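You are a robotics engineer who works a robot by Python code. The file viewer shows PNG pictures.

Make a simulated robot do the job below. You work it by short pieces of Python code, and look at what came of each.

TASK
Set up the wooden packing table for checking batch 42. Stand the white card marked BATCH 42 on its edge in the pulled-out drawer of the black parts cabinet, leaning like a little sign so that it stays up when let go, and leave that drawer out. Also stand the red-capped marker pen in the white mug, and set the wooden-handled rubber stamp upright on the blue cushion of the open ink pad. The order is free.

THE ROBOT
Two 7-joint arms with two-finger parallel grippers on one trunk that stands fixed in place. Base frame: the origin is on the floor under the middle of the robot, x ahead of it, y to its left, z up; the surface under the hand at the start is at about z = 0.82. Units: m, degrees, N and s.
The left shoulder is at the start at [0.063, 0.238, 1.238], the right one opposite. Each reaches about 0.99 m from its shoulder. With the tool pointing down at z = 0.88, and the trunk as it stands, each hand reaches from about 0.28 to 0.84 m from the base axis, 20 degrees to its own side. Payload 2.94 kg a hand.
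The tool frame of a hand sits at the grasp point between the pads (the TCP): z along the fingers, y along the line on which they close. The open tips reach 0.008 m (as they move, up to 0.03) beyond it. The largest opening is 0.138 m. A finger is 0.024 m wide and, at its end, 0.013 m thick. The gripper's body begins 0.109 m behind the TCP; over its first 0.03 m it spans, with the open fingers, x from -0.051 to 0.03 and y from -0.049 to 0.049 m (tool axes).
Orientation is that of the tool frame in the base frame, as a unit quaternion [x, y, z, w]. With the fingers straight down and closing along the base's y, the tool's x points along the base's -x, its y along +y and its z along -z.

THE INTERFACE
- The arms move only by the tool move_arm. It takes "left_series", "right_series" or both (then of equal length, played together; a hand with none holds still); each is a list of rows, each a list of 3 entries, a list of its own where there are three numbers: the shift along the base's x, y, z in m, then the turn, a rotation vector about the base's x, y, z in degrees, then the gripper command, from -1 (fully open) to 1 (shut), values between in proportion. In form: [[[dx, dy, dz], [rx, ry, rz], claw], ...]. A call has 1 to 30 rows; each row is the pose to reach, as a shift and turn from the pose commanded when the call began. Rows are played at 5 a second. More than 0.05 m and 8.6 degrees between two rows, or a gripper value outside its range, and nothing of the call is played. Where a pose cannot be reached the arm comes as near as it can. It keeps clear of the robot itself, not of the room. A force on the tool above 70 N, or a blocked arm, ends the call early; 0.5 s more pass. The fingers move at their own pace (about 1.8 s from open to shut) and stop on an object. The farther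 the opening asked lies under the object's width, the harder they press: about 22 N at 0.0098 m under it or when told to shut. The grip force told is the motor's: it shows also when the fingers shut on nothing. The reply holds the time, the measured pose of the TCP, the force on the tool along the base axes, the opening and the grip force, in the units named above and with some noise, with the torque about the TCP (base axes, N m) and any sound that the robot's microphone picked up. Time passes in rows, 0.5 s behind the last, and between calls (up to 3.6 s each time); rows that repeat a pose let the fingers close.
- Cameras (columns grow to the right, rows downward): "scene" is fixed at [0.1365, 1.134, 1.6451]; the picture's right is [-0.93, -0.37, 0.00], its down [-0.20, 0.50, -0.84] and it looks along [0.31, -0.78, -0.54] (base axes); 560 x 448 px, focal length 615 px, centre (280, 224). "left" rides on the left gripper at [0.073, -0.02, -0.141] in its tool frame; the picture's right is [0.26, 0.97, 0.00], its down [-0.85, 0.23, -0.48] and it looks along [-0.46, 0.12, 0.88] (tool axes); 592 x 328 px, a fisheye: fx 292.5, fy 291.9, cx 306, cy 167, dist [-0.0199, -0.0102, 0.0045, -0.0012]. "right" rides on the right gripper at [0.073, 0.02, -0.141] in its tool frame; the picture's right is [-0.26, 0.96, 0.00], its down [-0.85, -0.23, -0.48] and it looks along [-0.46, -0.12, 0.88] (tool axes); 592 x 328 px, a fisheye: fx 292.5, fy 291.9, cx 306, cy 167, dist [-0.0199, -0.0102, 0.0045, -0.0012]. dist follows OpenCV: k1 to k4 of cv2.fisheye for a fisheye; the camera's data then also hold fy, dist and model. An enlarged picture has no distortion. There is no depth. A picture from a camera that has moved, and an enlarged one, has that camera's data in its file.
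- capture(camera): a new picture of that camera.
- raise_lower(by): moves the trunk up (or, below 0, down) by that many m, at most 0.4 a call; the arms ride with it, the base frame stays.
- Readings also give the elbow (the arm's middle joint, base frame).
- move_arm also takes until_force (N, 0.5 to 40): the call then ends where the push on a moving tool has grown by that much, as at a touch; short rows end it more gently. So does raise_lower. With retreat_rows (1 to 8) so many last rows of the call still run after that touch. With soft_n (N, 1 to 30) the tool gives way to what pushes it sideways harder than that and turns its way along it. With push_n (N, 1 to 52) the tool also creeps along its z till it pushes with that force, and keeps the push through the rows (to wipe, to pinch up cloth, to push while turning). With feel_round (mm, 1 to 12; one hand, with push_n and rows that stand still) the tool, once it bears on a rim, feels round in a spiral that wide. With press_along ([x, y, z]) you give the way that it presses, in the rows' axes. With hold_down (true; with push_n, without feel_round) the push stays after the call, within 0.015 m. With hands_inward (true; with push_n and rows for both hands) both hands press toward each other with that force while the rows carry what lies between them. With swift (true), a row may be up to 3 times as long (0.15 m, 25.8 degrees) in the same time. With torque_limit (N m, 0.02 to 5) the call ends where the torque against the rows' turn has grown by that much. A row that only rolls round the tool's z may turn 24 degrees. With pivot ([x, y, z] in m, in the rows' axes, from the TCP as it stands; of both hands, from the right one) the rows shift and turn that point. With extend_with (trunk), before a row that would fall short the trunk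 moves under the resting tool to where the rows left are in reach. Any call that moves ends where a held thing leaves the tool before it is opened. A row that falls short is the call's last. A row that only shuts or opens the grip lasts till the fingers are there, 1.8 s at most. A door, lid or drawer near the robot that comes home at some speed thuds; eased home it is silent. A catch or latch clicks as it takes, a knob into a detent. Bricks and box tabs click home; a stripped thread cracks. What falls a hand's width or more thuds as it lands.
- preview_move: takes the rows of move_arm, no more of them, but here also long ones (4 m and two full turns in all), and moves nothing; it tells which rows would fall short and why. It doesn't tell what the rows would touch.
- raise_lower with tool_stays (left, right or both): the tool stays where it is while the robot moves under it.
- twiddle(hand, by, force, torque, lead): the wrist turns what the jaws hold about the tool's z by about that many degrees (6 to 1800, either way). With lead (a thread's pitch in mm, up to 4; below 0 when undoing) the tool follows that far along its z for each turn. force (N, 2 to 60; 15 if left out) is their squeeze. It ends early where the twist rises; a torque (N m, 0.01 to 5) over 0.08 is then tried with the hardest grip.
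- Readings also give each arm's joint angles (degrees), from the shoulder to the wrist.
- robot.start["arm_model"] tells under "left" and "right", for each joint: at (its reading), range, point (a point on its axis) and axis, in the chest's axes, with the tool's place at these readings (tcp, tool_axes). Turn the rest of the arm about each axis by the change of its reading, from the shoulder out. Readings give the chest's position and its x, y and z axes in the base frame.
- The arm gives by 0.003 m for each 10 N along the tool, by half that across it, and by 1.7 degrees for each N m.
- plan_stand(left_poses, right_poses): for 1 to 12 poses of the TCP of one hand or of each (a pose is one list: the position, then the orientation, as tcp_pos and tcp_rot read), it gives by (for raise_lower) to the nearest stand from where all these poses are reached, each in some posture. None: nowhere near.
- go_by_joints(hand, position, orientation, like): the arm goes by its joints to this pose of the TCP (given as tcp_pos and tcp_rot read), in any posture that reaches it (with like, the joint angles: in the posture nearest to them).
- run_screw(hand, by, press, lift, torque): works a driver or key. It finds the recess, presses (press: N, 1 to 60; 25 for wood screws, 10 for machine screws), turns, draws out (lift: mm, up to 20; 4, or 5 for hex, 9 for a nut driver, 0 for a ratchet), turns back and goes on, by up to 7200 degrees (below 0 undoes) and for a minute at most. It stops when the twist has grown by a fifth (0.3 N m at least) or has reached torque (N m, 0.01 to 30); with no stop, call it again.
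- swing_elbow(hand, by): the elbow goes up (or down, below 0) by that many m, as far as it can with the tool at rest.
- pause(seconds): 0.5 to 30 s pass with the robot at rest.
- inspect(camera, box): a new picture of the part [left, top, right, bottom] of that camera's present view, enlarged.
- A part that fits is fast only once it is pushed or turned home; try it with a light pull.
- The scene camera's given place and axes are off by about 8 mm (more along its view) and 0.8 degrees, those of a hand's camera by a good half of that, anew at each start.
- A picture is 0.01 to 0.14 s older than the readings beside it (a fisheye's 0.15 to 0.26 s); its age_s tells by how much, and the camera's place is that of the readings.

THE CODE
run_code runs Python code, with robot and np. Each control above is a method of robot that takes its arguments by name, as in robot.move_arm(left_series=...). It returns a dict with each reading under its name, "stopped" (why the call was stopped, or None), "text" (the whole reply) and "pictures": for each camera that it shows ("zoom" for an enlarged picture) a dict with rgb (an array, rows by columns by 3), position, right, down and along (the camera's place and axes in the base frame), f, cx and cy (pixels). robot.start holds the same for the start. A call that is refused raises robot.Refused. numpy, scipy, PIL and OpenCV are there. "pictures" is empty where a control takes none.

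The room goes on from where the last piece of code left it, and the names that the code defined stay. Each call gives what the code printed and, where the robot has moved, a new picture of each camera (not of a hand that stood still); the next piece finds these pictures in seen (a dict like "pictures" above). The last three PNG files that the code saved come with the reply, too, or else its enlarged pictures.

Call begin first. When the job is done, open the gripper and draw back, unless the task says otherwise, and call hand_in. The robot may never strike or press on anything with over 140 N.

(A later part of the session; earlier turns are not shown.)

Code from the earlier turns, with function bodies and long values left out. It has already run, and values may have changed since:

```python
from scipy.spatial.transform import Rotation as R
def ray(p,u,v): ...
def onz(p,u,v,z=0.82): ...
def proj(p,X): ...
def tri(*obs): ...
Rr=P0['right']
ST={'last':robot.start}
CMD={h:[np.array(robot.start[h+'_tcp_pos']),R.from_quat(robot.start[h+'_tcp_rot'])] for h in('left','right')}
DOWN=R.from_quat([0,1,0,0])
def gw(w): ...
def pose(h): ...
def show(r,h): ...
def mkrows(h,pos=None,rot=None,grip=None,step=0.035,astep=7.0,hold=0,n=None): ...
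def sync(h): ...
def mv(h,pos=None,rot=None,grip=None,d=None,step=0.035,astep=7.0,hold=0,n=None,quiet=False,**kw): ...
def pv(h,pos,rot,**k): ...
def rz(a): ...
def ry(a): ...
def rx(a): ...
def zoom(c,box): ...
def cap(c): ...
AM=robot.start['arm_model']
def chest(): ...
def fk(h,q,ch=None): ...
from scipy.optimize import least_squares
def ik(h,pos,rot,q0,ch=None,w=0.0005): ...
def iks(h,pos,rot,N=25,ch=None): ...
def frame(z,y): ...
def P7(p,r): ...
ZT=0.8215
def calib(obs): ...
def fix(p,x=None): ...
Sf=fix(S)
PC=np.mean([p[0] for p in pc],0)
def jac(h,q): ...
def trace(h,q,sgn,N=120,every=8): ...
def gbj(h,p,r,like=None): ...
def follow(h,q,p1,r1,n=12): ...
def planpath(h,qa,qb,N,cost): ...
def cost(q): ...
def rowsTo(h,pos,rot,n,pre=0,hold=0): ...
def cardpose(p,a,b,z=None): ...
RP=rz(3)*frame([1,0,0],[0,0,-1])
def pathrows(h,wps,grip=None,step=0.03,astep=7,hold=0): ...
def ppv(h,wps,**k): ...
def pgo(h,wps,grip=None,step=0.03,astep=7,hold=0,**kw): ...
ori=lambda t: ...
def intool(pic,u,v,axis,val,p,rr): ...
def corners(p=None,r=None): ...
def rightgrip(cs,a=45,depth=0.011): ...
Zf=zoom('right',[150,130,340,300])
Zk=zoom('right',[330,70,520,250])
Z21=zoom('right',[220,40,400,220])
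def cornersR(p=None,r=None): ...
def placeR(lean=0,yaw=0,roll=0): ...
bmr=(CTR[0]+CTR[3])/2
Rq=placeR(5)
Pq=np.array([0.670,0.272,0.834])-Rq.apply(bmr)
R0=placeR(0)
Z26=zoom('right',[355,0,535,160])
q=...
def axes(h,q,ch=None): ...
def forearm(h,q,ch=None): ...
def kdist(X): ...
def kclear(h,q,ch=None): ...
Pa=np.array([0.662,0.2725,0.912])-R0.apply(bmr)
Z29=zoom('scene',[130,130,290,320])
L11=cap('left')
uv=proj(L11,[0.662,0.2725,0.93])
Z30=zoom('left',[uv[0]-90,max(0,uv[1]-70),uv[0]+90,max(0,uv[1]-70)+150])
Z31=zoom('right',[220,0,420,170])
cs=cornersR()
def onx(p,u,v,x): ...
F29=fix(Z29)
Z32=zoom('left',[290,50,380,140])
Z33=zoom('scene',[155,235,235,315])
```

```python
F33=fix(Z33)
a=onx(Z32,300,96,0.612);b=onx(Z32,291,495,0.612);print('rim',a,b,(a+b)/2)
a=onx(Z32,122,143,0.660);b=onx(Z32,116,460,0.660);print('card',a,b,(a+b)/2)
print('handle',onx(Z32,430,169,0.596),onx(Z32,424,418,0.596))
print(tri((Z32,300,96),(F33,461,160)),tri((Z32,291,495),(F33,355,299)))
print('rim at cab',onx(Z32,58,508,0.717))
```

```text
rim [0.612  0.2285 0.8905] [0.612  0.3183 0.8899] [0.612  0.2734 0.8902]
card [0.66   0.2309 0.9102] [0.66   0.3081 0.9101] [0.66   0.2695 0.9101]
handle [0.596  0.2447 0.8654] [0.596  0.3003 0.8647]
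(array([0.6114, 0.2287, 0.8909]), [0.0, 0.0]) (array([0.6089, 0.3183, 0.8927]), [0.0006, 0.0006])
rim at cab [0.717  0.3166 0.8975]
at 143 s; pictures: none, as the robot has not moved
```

```python
p,rr=pose('right');print(p,CMD['right'][0])
mv('right',d=[0,0.0030,0],hold=1)
mv('right',d=[0,0,-0.045],step=0.005,until_force=2,hold=1)
print(kclear('right',ST['last']['right_joint angles']),cornersR())
Z32=zoom('left',[270,40,390,150])
Z34=zoom('scene',[150,70,310,230])
Z35=zoom('right',[240,0,560,260])
```

```text
[0.6616 0.2365 1.0314] [0.662  0.2378 1.0356]
t 143.4 right pos [0.6616, 0.2394, 1.0317] rot [0.652, 0.655, 0.27, -0.272] F [-0.6, -0.1, 0.2] T [-0.04, -0.02, -0.01] w 0.0027 gf 18.3 
   J [91.8, 18.5, -70.6, 48.7, -59.4, 58.2, -52.3] elb [0.4485, -0.2147, 1.1811] stop None
    ["right joints allow a turn about the tool's z of: [270.0, -120.0]"]
t 145.9 right pos [0.6612, 0.2405, 0.9905] rot [0.652, 0.654, 0.272, -0.273] F [1.2, -0.8, 0.4] T [-0.02, 0.04, 0.03] w 0.0027 gf 18.8 
   J [88.4, 17.5, -71.4, 49.0, -60.6, 55.6, -54.0] elb [0.4468, -0.2143, 1.152] stop None
    ["right joints allow a turn about the tool's z of: [280.0, -120.0]"]
(np.float64(0.1081084260884145), np.float64(0.09422461962529903), array([0.7   , 0.021 , 1.1345])) [[0.6609 0.3143 0.8669]
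 [0.661  0.314  0.9965]
 [0.6612 0.2364 0.9964]
 [0.6612 0.237  0.8672]]
at 146 s; pictures: scene, right, 206_zoom.png, 207_zoom.png, 208_zoom.png
```

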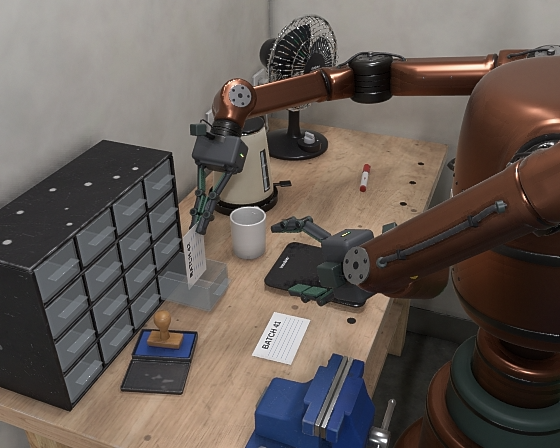

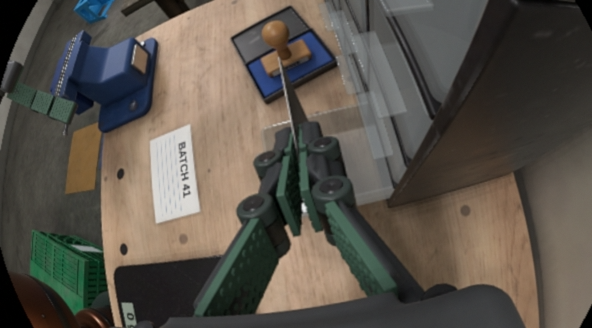

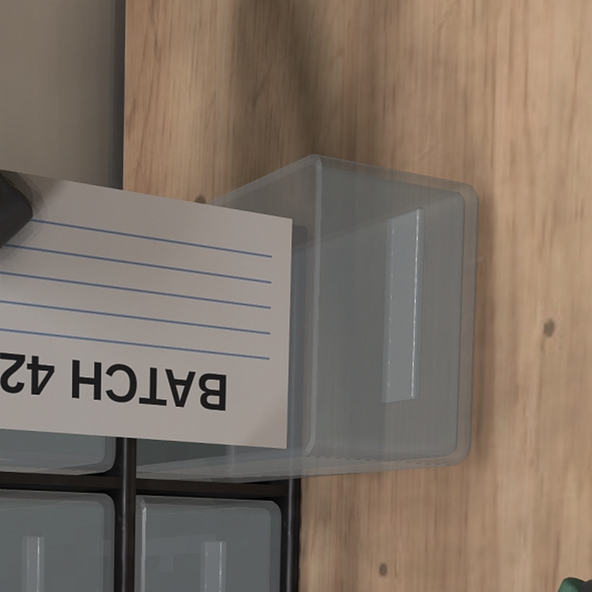

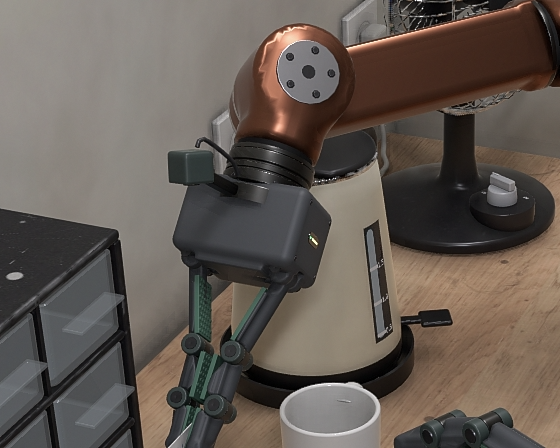

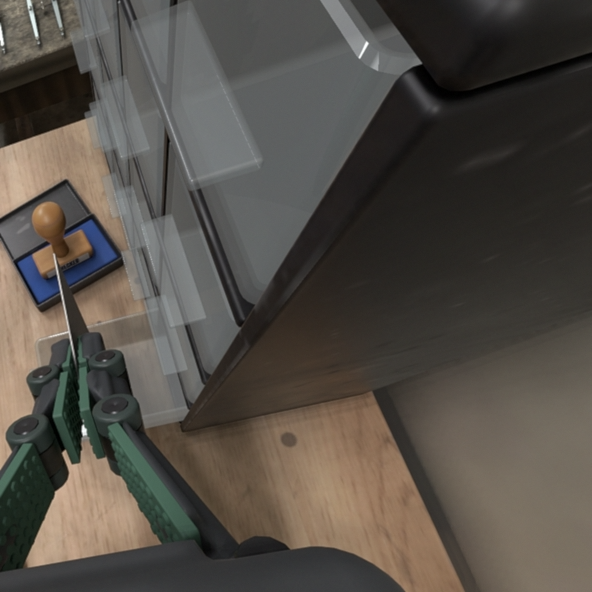

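```python
a=onx(Z32,292,219,0.660);b=onx(Z32,287,448,0.660);print('card',a,b,(a+b)/2)
print('cab edge',onx(Z35,420,68,0.713),onx(Z35,250,330,0.713),onx(Z35,184,428,0.713),Z35['position'])
mv('left',[0.42,0.30,1.06],rz(-22)*ry(-8)*CMD['left'][1],step=0.02)
Rq=placeR(4.5)
Pm=np.array([0.6725,0.2748,0.850])-Rq.apply(bmr)
mv('right',Pm,Rq,step=0.003,astep=1,until_force=2,hold=1)
print(kclear('right',ST['last']['right_joint angles']),cornersR())
L12=cap('left')
Z36=zoom('left',[150,0,390,200])
Z37=zoom('scene',[130,100,290,320])
```

```text
card [0.66   0.2354 0.8684] [0.66   0.3123 0.8679] [0.66   0.2738 0.8681]
cab edge [0.713  0.2222 1.116 ] [0.713  0.2214 1.0596] [0.713  0.2211 0.8826] [0.6801 0.1911 1.1429]
t 147.2 left pos [0.4178, 0.2997, 1.0591] rot [-0.257, 0.767, -0.538, 0.237] F [0.3, 0.3, -0.6] T [0.0, -0.01, -0.01] w 0.1004 gf 0.0 
   J [31.1, 130.5, -55.8, 132.9, -131.0, -34.7, -52.3] elb [0.03, 0.5535, 1.399] stop None
    ["left joints allow a turn about the tool's z of: [150.0, -240.0]"]
t 149.6 right pos [0.681, 0.2401, 0.9704] rot [0.663, 0.642, 0.243, -0.298] F [-0.1, 0.4, 0.7] T [-0.03, 0.01, 0.02] w 0.0027 gf 18.1 
   J [88.1, 11.5, -70.4, 34.9, -56.1, 62.1, -60.7] elb [0.4444, -0.1783, 1.1432] stop None
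    ["right joints allow a turn about the tool's z of: [240.0, -110.0]"]
(np.float64(0.08382727579580442), np.float64(0.06890670960267961), array([0.725 , 0.0179, 1.1095])) [[0.6705 0.3133 0.8469]
 [0.6813 0.3136 0.9761]
 [0.6815 0.236  0.9763]
 [0.6708 0.236  0.8475]]
at 150 s; pictures: scene, right, left, 213_zoom.png, 214_zoom.png
```

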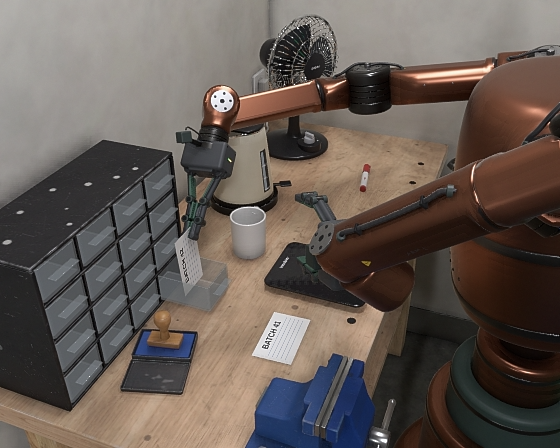

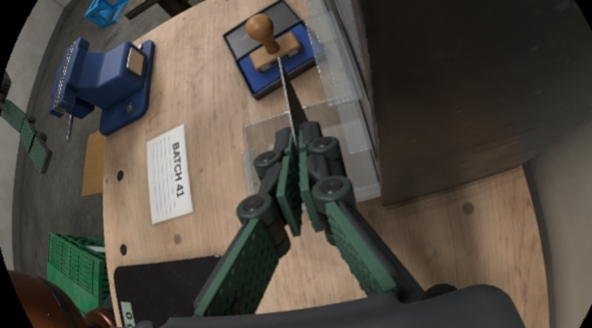

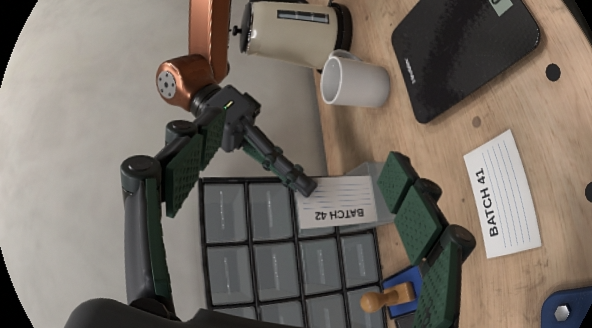

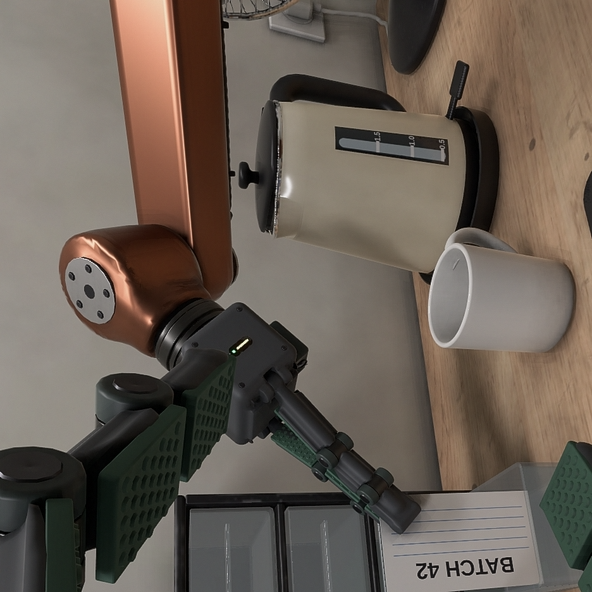

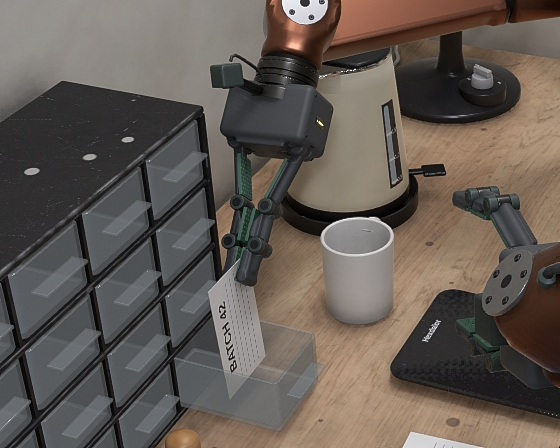

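```python
mv('right',d=[0.001,-0.0005,-0.008],step=0.002,until_force=2,hold=1)
print(cornersR()[[0,3]])
r=mv('right',d=[0,0,-0.012],step=0.0008,until_force=1.5)
print(cornersR()[[0,3]])
r=robot.pause(seconds=0.8);ST['last']=r;show(r,'right')
Z38=zoom('left',[280,150,410,250])
Z39=zoom('scene',[150,225,240,315])
Z39r=zoom('right',[240,40,400,200])
```

```text
t 151.1 right pos [0.6826, 0.2382, 0.9641] rot [0.664, 0.642, 0.244, -0.297] F [0.1, -0.6, 0.5] T [0.01, -0.01, -0.01] w 0.0027 gf 19.2 
   J [87.7, 10.9, -70.5, 33.7, -56.0, 62.1, -61.7] elb [0.4398, -0.1748, 1.1402] stop None
    ["right joints allow a turn about the tool's z of: [240.0, -110.0]"]
[[0.6726 0.3114 0.8406]
 [0.6726 0.2341 0.8412]]
t 154.5 right pos [0.6841, 0.2392, 0.955] rot [0.664, 0.642, 0.244, -0.297] F [-0.3, -0.6, 1.2] T [-0.04, 0.01, -0.01] w 0.0027 gf 18.4 
   J [87.1, 10.4, -70.6, 32.9, -56.0, 61.9, -62.5] elb [0.4394, -0.173, 1.1322] stop stopped in row 14 (right hand): the force on the tool changed by as much as was asked; the commanded pose now lies on the row's line, as far along as the tool got
    ["right joints allow a turn about the tool's z of: [240.0, -110.0]", "stopped in row 14 (right hand): the force on the tool changed by as much as was asked; the commanded pose now lies on the row's line, as far along as the tool got"]
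[[0.6741 0.3124 0.8315]
 [0.6741 0.2351 0.8321]]
t 155.3 right pos [0.6836, 0.2392, 0.9551] rot [0.663, 0.643, 0.243, -0.298] F [0.0, -0.2, 0.5] T [0.02, -0.02, 0.01] w 0.0027 gf 18.7 
   J [87.0, 10.6, -70.6, 33.5, -56.1, 61.6, -62.3] elb [0.4358, -0.1748, 1.1357] stop None
at 155 s; pictures: scene, right, 219_zoom.png, 220_zoom.png, 221_zoom.png
```

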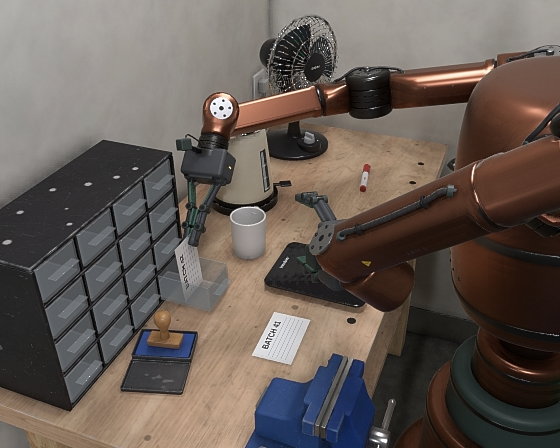

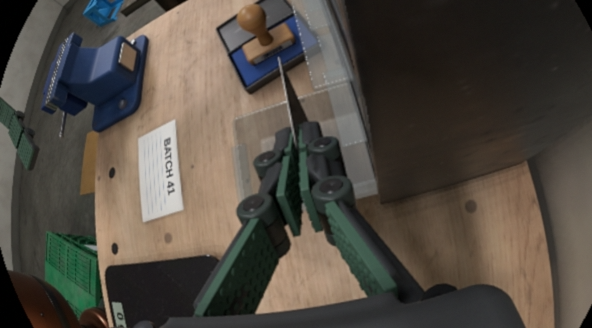

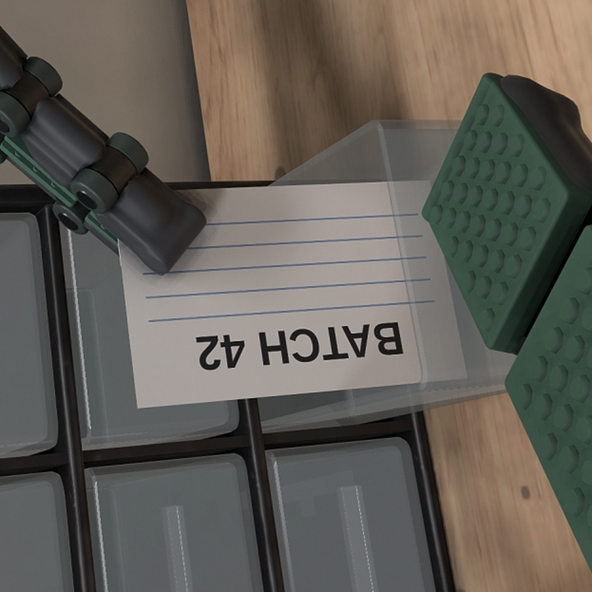

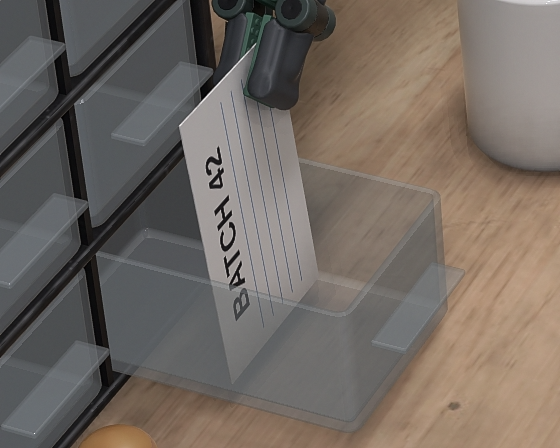

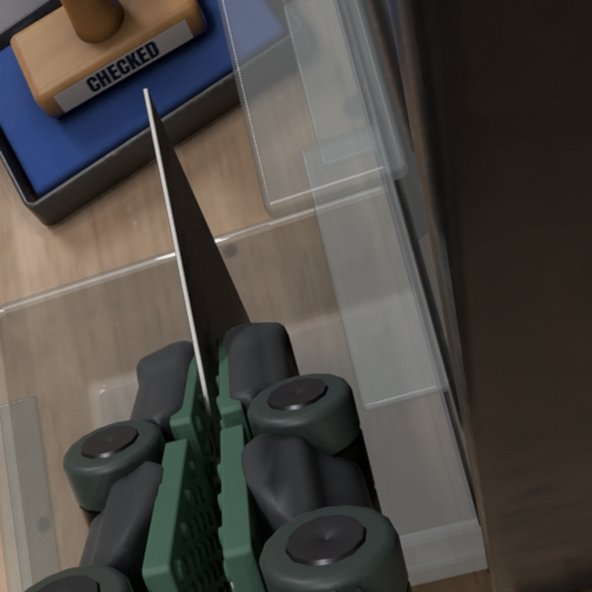

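```python
mv('right',grip=gw(0.009),hold=3)
Z40=zoom('scene',[150,225,240,315])
zr=CMD['right'][1].apply([0,0,1])
mv('right',d=-0.045*zr,step=0.002,hold=3)
Z41=zoom('scene',[150,225,240,315])
Z41r=zoom('right',[220,20,420,220])
```

```text
t 156.2 right pos [0.6839, 0.2397, 0.9546] rot [0.663, 0.643, 0.243, -0.298] F [0.4, -0.1, -0.1] T [0.01, 0.01, 0.0] w 0.0084 gf 0.1 
   J [87.1, 10.4, -70.6, 33.2, -56.1, 61.7, -62.4] elb [0.4387, -0.1762, 1.1342] stop None
    ["right joints allow a turn about the tool's z of: [240.0, -110.0]"]
t 161.5 right pos [0.6844, 0.2082, 0.987] rot [0.663, 0.643, 0.243, -0.298] F [-0.6, -0.3, 0.1] T [-0.01, -0.01, -0.02] w 0.0084 gf 0.1 
   J [87.8, 16.6, -69.7, 40.0, -56.5, 63.2, -59.5] elb [0.4471, -0.2129, 1.1504] stop None
    ["right joints allow a turn about the tool's z of: [240.0, -110.0]"]
at 162 s; pictures: scene, right, 224_zoom.png, 226_zoom.png, 227_zoom.png
```

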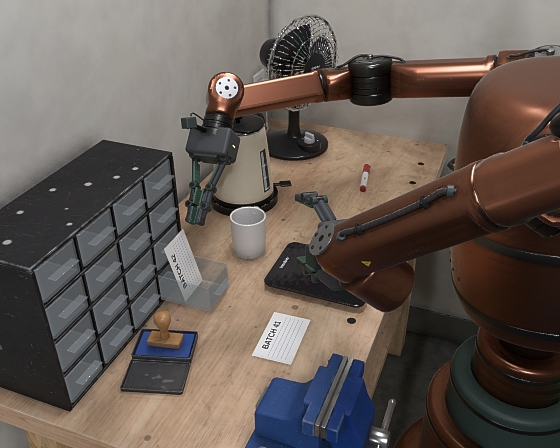

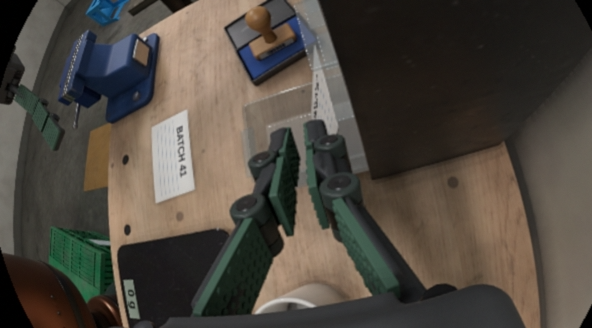

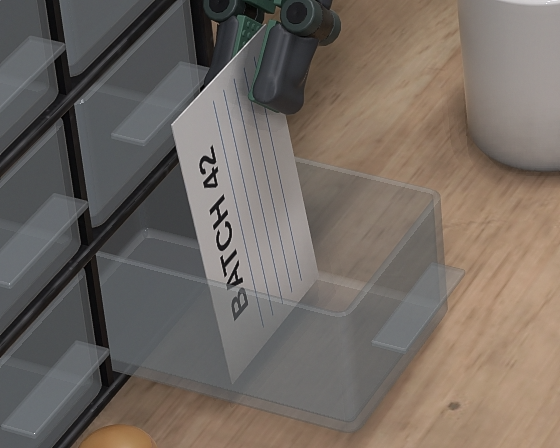

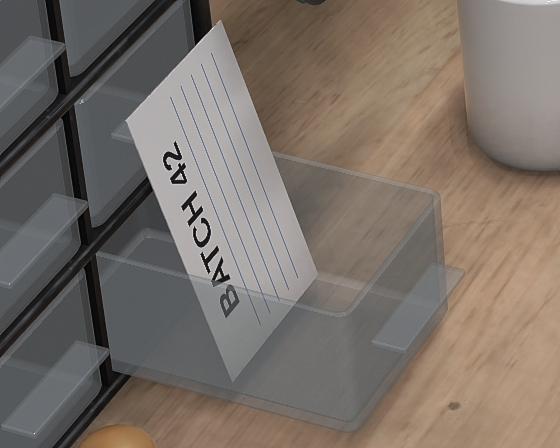

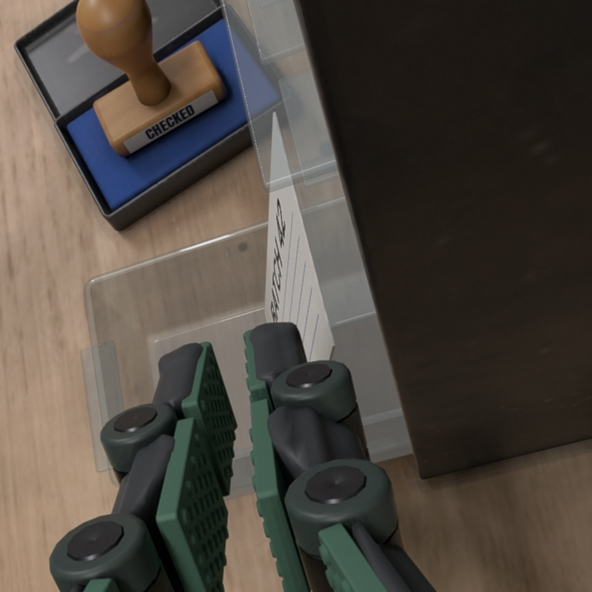

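```python
for q in[(415,331),(440,335),(460,340)]: print('floor',onz(Sf,*q,0.0))
print('table far corner',onz(Sf,447,146,ZT),onz(Sf,340,129,ZT))
mv('right',[0.64,0.17,1.06],R0,step=0.02,quiet=True)
mv('left',[0.40,0.42,1.12],rz(-30)*ry(25)*RP,quiet=True)
W=[([0.56,0.10,1.10],rx(-20)*R0),([0.55,0.06,1.08],rz(-20)*DOWN)]
t=ppv('right',W)
if 'every row' in t: pgo('right',W,grip=gw(0.11),hold=1)
Rm1=cap('right');uv=proj(Rm1,[0.63,0.078,0.89]);print(uv)
Z42=zoom('right',[uv[0]-70,uv[1]-70,uv[0]+70,uv[1]+70])
Z43=zoom('scene',[210,190,290,270])
```

```text
floor [ 0.3055 -0.7075  0.    ]
floor [ 0.2115 -0.7201  0.    ]
floor [ 0.136  -0.7201 -0.    ]
table far corner [ 0.2889 -0.6455  0.8215] [ 0.6323 -0.6491  0.8215]
15 rows
every row is in reach
t 168.5 right pos [0.5491, 0.0601, 1.0806] rot [0.172, 0.985, -0.002, 0.0] F [-1.4, -0.4, -0.9] T [0.01, 0.0, 0.0] w 0.11 gf 0.0 
   J [107.8, 31.9, -77.4, 73.7, -74.1, 93.4, -95.4] elb [0.432, -0.2669, 1.3096] stop None
    ["right joints allow a turn about the tool's z of: [300.0, -70.0]"]
[357.0703 132.2935]
at 169 s; pictures: scene, right, left, 234_zoom.png, 235_zoom.png
```

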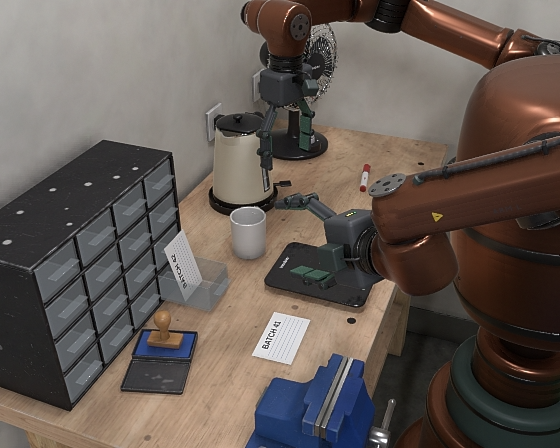

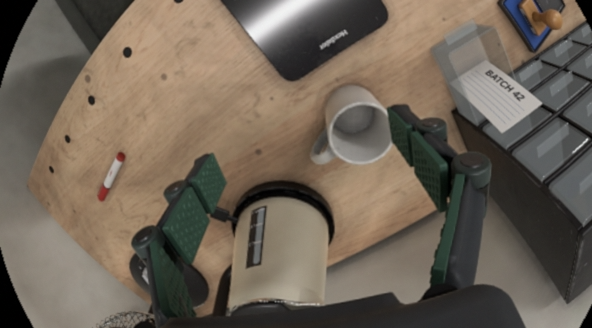

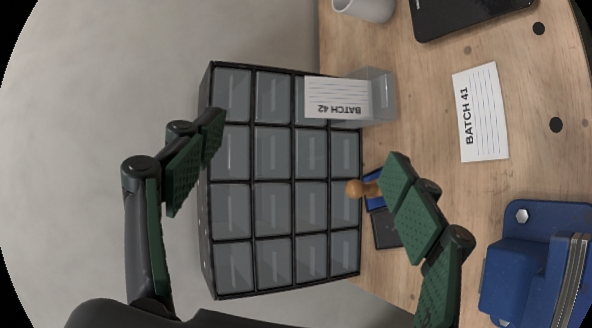

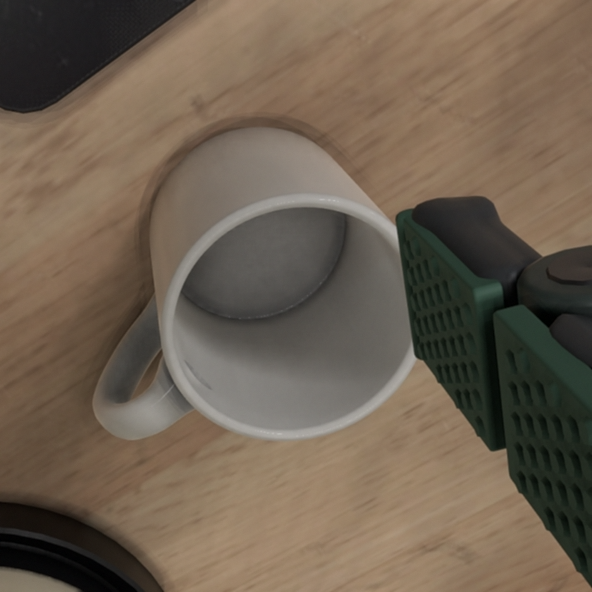

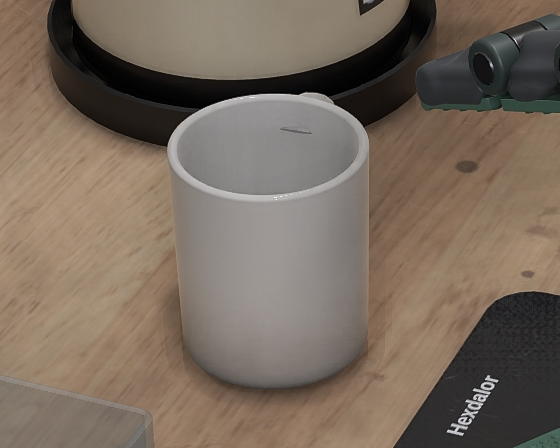

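```python
def camfix(p,x):
    # x in a frame tied to the hand camera: axes from the un-zoomed tool pose
    q=dict(p);Rt=p['_Rt'];Rm=R.from_rotvec(Rt.apply(x[3:]));q['position']=np.array(p['position'])+Rt.apply(x[:3])
    for k in('right','down','along'):q[k]=Rm.apply(p[k])
    return q
def tag(p,Rt): p['_Rt']=Rt;return p
Rh=R.from_quat([-0.703,-0.029,0.028,0.71]);Ph=np.array([0.454,-0.0719,1.1679])
tag(Z21,Rh);tag(Z26,R.from_quat([0.652,0.653,0.272,-0.272]));tag(Z31,R.from_quat([0.652,0.654,0.271,-0.273]));tag(Rr,DOWN);tag(Z42,pose('right')[1]);tag(Zk,DOWN);tag(Zf,DOWN)
KNB=np.array([0.6425,0.4285,0.898])
obsR=[(Z21,183,316,Ph+Rh.apply([0.011,-0.0165,0.029])),(Z21,329,277,Ph+Rh.apply([0.011,0.0165,0.029])),(Z21,224,38,np.array([0.4962,0.076,1.1708])),
(Z26,67,451,np.array([0.612,0.2285,0.8905])),(Z26,48,366,np.array([0.612,0.3183,0.890])),(Z26,48,245,KNB),(Z31,196,234,KNB),(Z26,402,172,np.array([0.716,0.2235,1.12])),(Rr,529,85,PC)]
def f(x):
    out=[]
    for p,u,v,X in obsR:
        o,d=ray(camfix(p,x),u,v);out+=list(np.cross(X-o,d)/(0.004*np.linalg.norm(X-o)+0.0005))
    return np.r_[out,x[:3]/0.004,x[3:]/np.radians(0.5)]
s=least_squares(f,np.zeros(6));RX=s.x;print(RX[:3],np.degrees(RX[3:]),np.linalg.norm(s.fun[:-6].reshape(-1,3),axis=1))
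def fr(p): 
    if '_Rt' not in p: tag(p,pose('right')[1])
    return camfix(p,RX)
MUG,e=tri((fr(Z42),293,316),(fix(Z43),268,148),(Z36,452,297));print(MUG,e)
print([np.linalg.norm(onz(fr(Z42),*q,MUG[2])-MUG) for q in[(161,330),(290,195),(285,440),(415,360)]])
W=[([0.47,-0.15,1.06],rz(-40)*DOWN),([0.46,-0.34,0.97],rz(-80)*DOWN)]
t=ppv('right',W)
if 'every row' in t: pgo('right',W,grip=gw(0.06),hold=2)
Rm2=cap('right');tag(Rm2,pose('right')[1])
```

```text
[ 0.0032  0.0035 -0.0029] [ 0.1804 -1.1615 -0.1425] [0.6182 1.0025 1.1363 2.3567 1.3818 0.4265 2.4468 1.8703 1.8548]
[0.6283 0.0852 0.9161] [0.0009, 0.0015, 0.0017]
[np.float64(0.03894632558359189), np.float64(0.03713592522316798), np.float64(0.04293922042447057), np.float64(0.04248285569223979)]
16 rows
every row is in reach
t 172.3 right pos [0.4593, -0.3399, 0.9691] rot [0.643, 0.766, 0.002, 0.001] F [0.3, 0.9, 0.3] T [0.0, 0.03, 0.05] w 0.0601 gf 0.1 
   J [85.7, 91.6, -81.8, 113.0, -79.2, 79.5, -61.2] elb [0.2091, -0.5824, 1.284] stop None
    ["right joints allow a turn about the tool's z of: [230.0, -110.0]"]
at 172 s; pictures: scene, right
```

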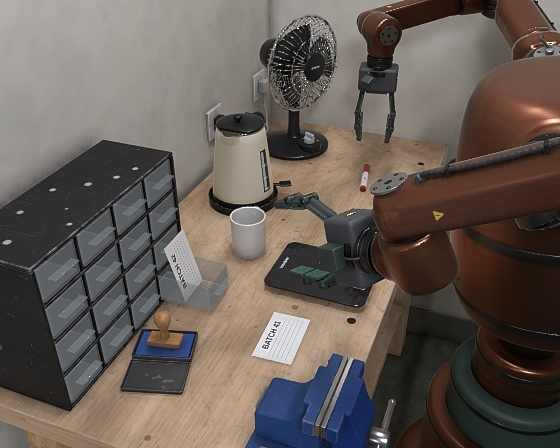

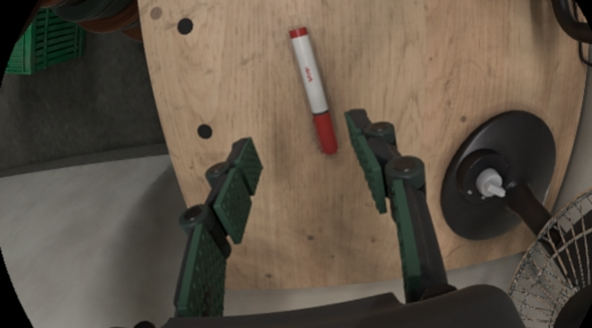

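```python
Z44=zoom('right',[235,15,395,175]);tag(Z44,pose('right')[1])
Z45=zoom('scene',[335,150,395,205])
for q in[(10,165),(70,156),(130,147)]: print('skirting',onz(fr(Rm2),*q,0.0))
for q in[(10,176),(70,167),(130,158)]: print('skirting top',onz(fr(Rm2),*q,0.08))
print('table end',onz(fr(Rm2),230,290,ZT),onz(fr(Rm2),350,287,ZT))
```

```text
skirting [-1.7351 -0.6826  0.    ]
skirting [-0.9014 -0.7025  0.    ]
skirting [-0.4193 -0.7058  0.    ]
skirting top [-1.6601 -0.734   0.08  ]
skirting top [-0.8428 -0.734   0.08  ]
skirting top [-0.3781 -0.728   0.08  ]
table end [ 0.3037 -0.6586  0.8215] [ 0.507  -0.6629  0.8215]
at 172 s; pictures: 241_zoom.png, 242_zoom.png
```

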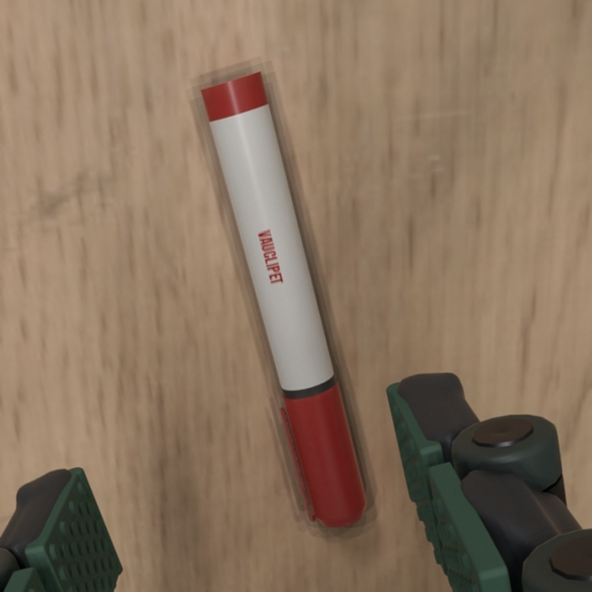

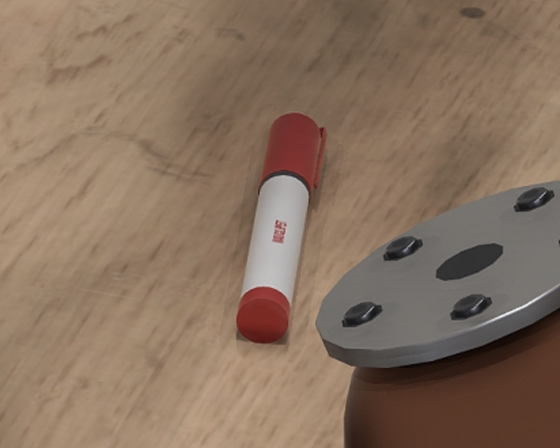

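```python
F44=fr(Z44)
A=onz(F44,232,83,0.830);B=onz(F44,343,524,0.830);print(A,B,np.linalg.norm(A-B))
print(tri((F44,232,83),(fix(Z45),263,320)))
print('dia',np.linalg.norm(onz(F44,210,121,.83)-onz(F44,268,104,.83)),np.linalg.norm(onz(F44,284,400,.83)-onz(F44,338,385,.83)))
pd=(A-B)/np.linalg.norm(A-B);yawp=np.degrees(np.arctan2(pd[1],pd[0]));print(yawp)
def pengrip(beta,s=0.020,clear=0.002):
    z=pd*np.sin(np.radians(beta))+np.array([0,0,-1])*np.cos(np.radians(beta))
    Rg=frame(z,np.cross(pd,[0,0,1]))
    low=Rg.apply([-0.012,0,0.0275])
    # the pad's middle at pen height
    pz=ZT+clear-low[2]
    h=0.830-(ZT+clear);b=np.radians(beta)
    mid=(h*np.cos(b)/np.sin(b)-h*np.tan(b))/2 if beta>0 else 0
    p=B+pd*(s-min(mid,0.011))-np.array([low[0],low[1],0]);p[2]=pz
    return p,Rg
for beta in(20,30):
    p,Rg=pengrip(beta);print(beta,p,Rg.as_matrix().round(2).tolist())
    q,e=follow('right',ST['last']['right_joint angles'],p,Rg);T,rr,pts=fk('right',q);print(np.round(q),e,pts[3],forearm('right',q))
    for qq in iks('right',p,Rg,N=15): pass
```

```text
[ 0.46   -0.2741  0.83  ] [ 0.4841 -0.4104  0.83  ] 0.13832016104958395
(array([ 0.4577, -0.2747,  0.8313]), [0.0024, 0.0024])
dia 0.016468118937737596 0.017617983251571247
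100.01302056378167
20 [ 0.4816 -0.3964  0.8534] [[-0.16, 0.98, -0.06], [0.93, 0.17, 0.34], [0.34, -0.0, -0.94]]
[ 66.  91. -86.  94. -59.  62. -96.] 7.443771659150123e-07 [ 0.1981 -0.5949  1.2339] (array([ 0.302 , -0.5989,  1.1849]), array([ 0.5012, -0.5444,  1.0726]), array([ 0.4969, -0.483 ,  1.0949]))
[ 67.  91. -87.  94. -59.  61. -96.] elbow [ 0.1986 -0.5945  1.2354]
[ 31.  81. -35.  92. -77.  79. -88.] elbow [ 0.1731 -0.6024  1.134 ]
[  19.   51.    4.  113.   80. -113.  113.] elbow [ 0.1676 -0.5312  0.9602]
[  20.   51.    7.   91. -108.  112.  -90.] elbow [ 0.1773 -0.5334  0.9682]
[  83.   -6.   99.   93.  -70. -113.    9.] elbow [ 0.4195 -0.1441  1.0881]
[ 84.  -7. 106. 115. 102. 113. 166.] elbow [ 0.4163 -0.1334  1.088 ]
[117.  18. 145. 114.  77.  68. 167.] elbow [ 0.429  -0.2147  1.3233]
30 [ 0.4818 -0.3977  0.8533] [[-0.15, 0.98, -0.09], [0.85, 0.17, 0.49], [0.5, 0.0, -0.87]]
[  61.   90.  -85.   89.  -46.   63. -108.] 9.299298288035215e-07 [ 0.1954 -0.5972  1.2209] (array([ 0.2962, -0.6126,  1.1676]), array([ 0.494 , -0.5808,  1.0447]), array([ 0.5042, -0.5242,  1.0758]))
[  58.   90.  -81.   88.  -48.   65. -107.] elbow [ 0.1928 -0.5986  1.2142]
[ 27.  78. -31.  85. -69.  81. -97.] elbow [ 0.167  -0.6006  1.1125]
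[ 20.  53.   6.  84. -98. 110. -94.] elbow [ 0.1729 -0.5384  0.9727]
[  18.   49.    8.  107.   87. -113.  109.] elbow [ 0.1663 -0.5268  0.9541]
[  88.    3.  111.   86.  -76. -113.    7.] elbow [ 0.4383 -0.1867  1.1263]
[ 89.   1. 115. 108.  95. 113. 164.] elbow [ 0.4367 -0.1754  1.1277]
at 172 s; pictures: none, as the robot has not moved
```

```python
r=robot.raise_lower(by=0.14,tool_stays='right');ST['last']=r;sync('left');sync('right');show(r,'right')
PGm,RGm=pengrip(25);zr=RGm.apply([0,0,1])
q,e=follow('right',ST['last']['right_joint angles'],PGm,RGm);print(np.round(q),e,fk('right',q)[2][3],forearm('right',q))
mv('right',PGm+[0,0,0.035],RGm,step=0.015,astep=5,grip=gw(0.045),hold=2)
Z46=zoom('right',[220,20,400,200]);tag(Z46,pose('right')[1])
print(proj(fr(Z46),A),proj(fr(Z46),B))
Z47=zoom('scene',[325,110,415,205])
```

```text
t 175.0 right pos [0.4597, -0.3395, 0.9687] rot [0.643, 0.766, 0.0, 0.0] F [0.9, 0.1, -0.7] T [0.02, 0.0, -0.02] w 0.0601 gf 0.0 
   J [73.7, 80.5, -90.5, 105.7, -88.7, 65.2, -60.3] elb [0.2387, -0.5673, 1.3733] stop None
[  49.   75.  -84.   76.  -54.   56. -109.] 1.1259590999929048e-06 [ 0.216  -0.5766  1.2736] (array([ 0.3081, -0.5931,  1.2067]), array([ 0.4894, -0.5627,  1.0602]), array([ 0.5006, -0.5037,  1.0864]))
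t 177.1 right pos [0.4813, -0.4, 0.8906] rot [0.627, 0.748, 0.14, -0.167] F [0.5, 0.4, 0.2] T [-0.02, -0.01, -0.02] w 0.0451 gf 0.0 
   J [51.8, 78.9, -84.0, 79.5, -54.0, 57.8, -107.3] elb [0.2067, -0.583, 1.2969] stop None
    ["right joints allow a turn about the tool's z of: [300.0, -70.0]"]
[190.7225 -19.979 ] [314.6316 497.0637]
at 177 s; pictures: scene, right, left, 245_zoom.png, 246_zoom.png
```

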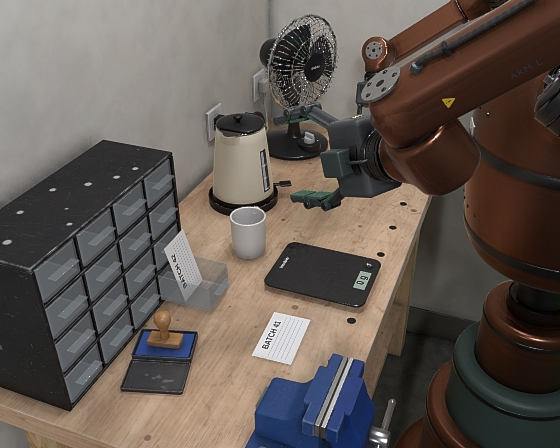

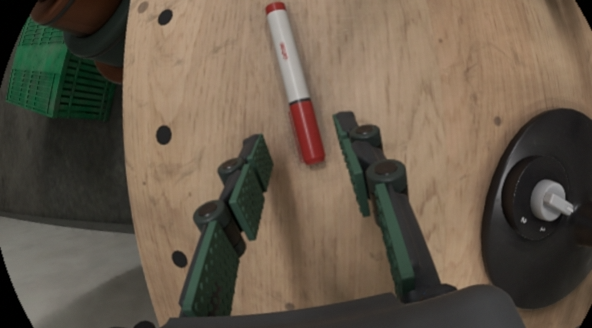

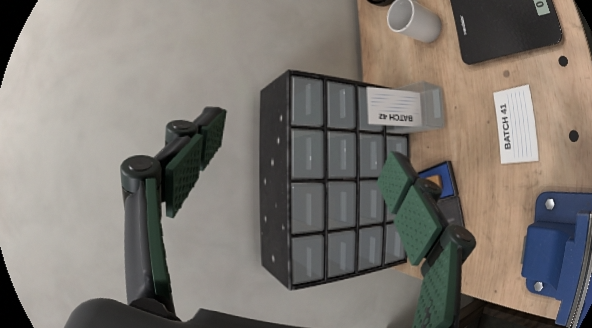

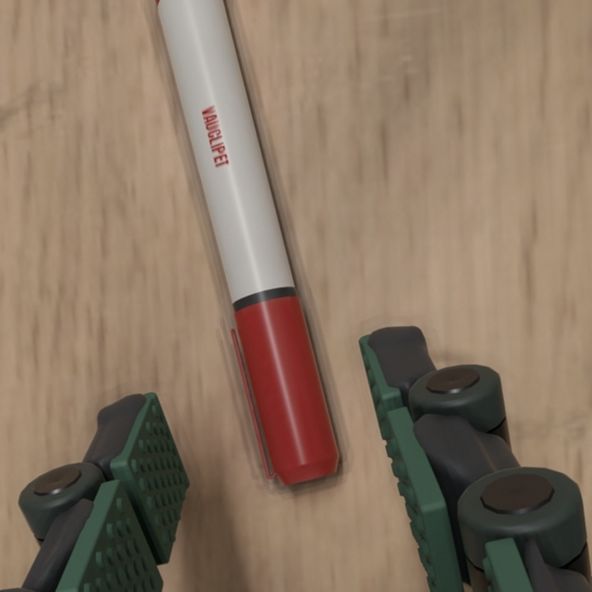

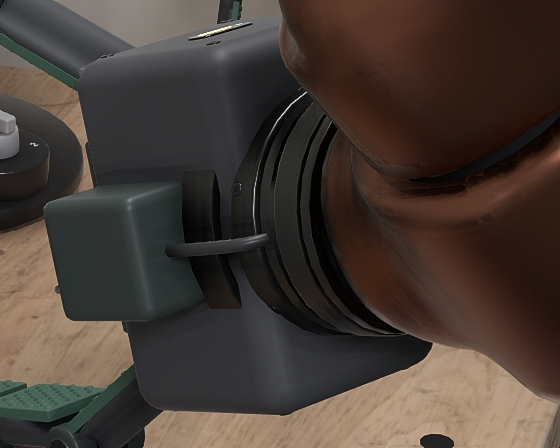

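```python
mv('left',d=[0,0,-0.14],quiet=True)
F46=fr(Z46);B2=onz(F46,307,478,0.830);M2=onz(F46,193,0,0.830);print(B,B2,M2)
pd=(M2-B2)/np.linalg.norm(M2-B2);print(np.degrees(np.arctan2(pd[1],pd[0])))
B=B2.copy();A=B+pd*0.138
PGm,RGm=pengrip(25,s=0.021)
mv('right',PGm+[0,0,0.012],RGm,step=0.008,grip=gw(0.034),hold=1)
mv('right',PGm+[0,0,-0.005],RGm,step=0.0015,until_force=2.5)
Z48=zoom('right',[220,20,400,200]);tag(Z48,pose('right')[1])
Z49=zoom('scene',[330,125,400,205])
```

```text
[ 0.4841 -0.4104  0.83  ] [ 0.4823 -0.4051  0.83  ] [ 0.4603 -0.2791  0.83  ]
99.9337883798208
t 179.9 right pos [0.4778, -0.3931, 0.868] rot [0.627, 0.748, 0.141, -0.167] F [-0.1, 0.1, -0.2] T [0.0, -0.02, 0.01] w 0.0339 gf 0.2 
   J [50.2, 77.0, -84.1, 78.7, -54.5, 55.8, -107.6] elb [0.212, -0.5819, 1.2838] stop None
    ["right joints allow a turn about the tool's z of: [300.0, -70.0]"]
t 183.1 right pos [0.4779, -0.3916, 0.852] rot [0.627, 0.748, 0.141, -0.167] F [0.2, 0.4, 0.1] T [-0.01, 0.02, 0.01] w 0.0339 gf 0.1 
   J [50.4, 75.5, -86.3, 77.0, -53.2, 54.3, -109.1] elb [0.2152, -0.5763, 1.2792] stop stopped in row 12 (right hand): the force on the tool changed by as much as was asked; the commanded pose now lies on the row's line, as far along as the tool got
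    ["right joints allow a turn about the tool's z of: [310.0, -60.0]", "stopped in row 12 (right hand): the force on the tool changed by as much as was asked; the commanded pose now lies on the row's line, as far along as the tool got"]
at 183 s; pictures: scene, right, left, 251_zoom.png, 252_zoom.png
```

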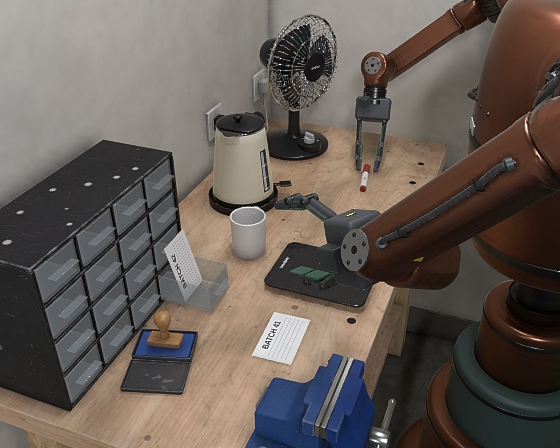

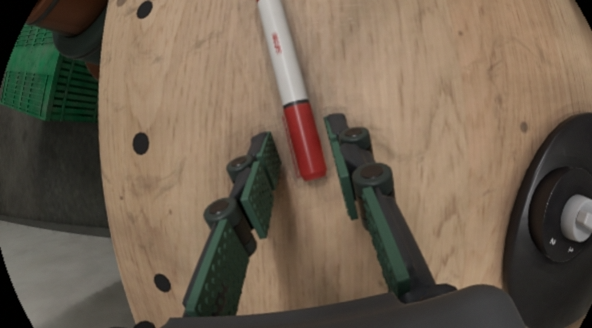

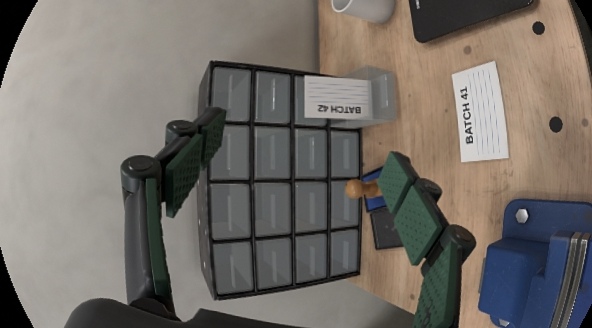

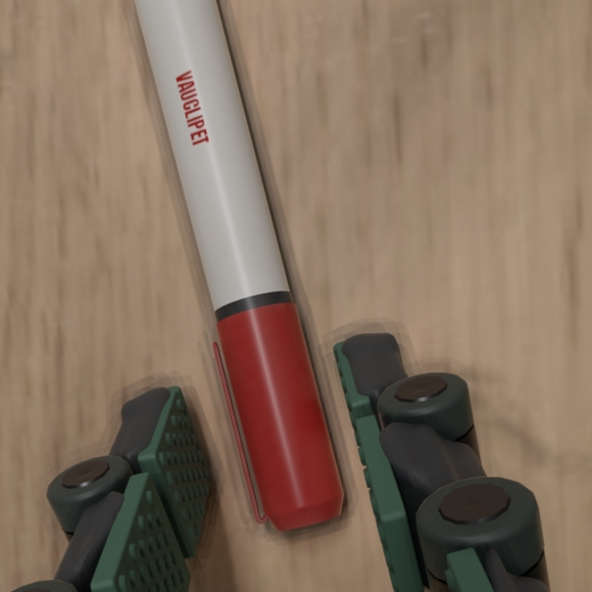

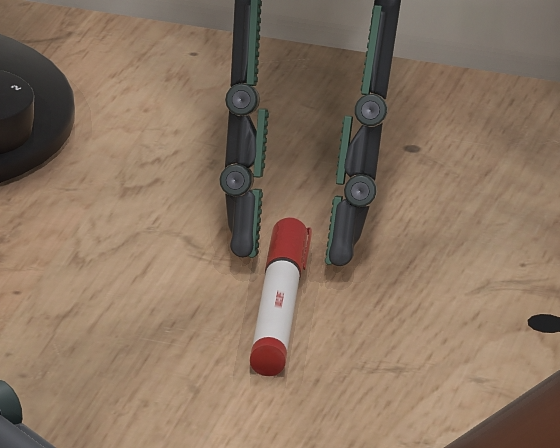

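```python
mv('right',d=[0,0,0.0008],grip=gw(0.024),hold=1,quiet=True)
mv('right',grip=gw(0.009),hold=3)
PG2,RG2=pose('right')
Z50=zoom('right',[220,0,400,200]);tag(Z50,RG2)
mv('right',d=[0,0,0.05],step=0.01,hold=1)
Z51=zoom('right',[220,0,400,200]);tag(Z51,pose('right')[1])
Z52=zoom('scene',[330,105,400,195])
```

```text
t 185.2 right pos [0.4778, -0.3919, 0.8522] rot [0.627, 0.748, 0.14, -0.167] F [0.2, 0.2, 0.6] T [-0.03, 0.0, 0.0] w 0.0203 gf 21.6 
   J [50.4, 75.6, -86.3, 77.0, -53.3, 54.3, -109.1] elb [0.2135, -0.5771, 1.2779] stop None
    ["right joints allow a turn about the tool's z of: [310.0, -60.0]"]
t 186.9 right pos [0.4785, -0.3915, 0.9022] rot [0.627, 0.748, 0.14, -0.167] F [0.2, 0.1, 0.4] T [-0.03, 0.0, 0.03] w 0.0203 gf 21.8 
   J [53.4, 80.0, -84.9, 81.9, -54.2, 57.4, -105.5] elb [0.2073, -0.5835, 1.307] stop None
    ["right joints allow a turn about the tool's z of: [300.0, -70.0]"]
at 187 s; pictures: scene, right, 256_zoom.png, 258_zoom.png, 259_zoom.png
```

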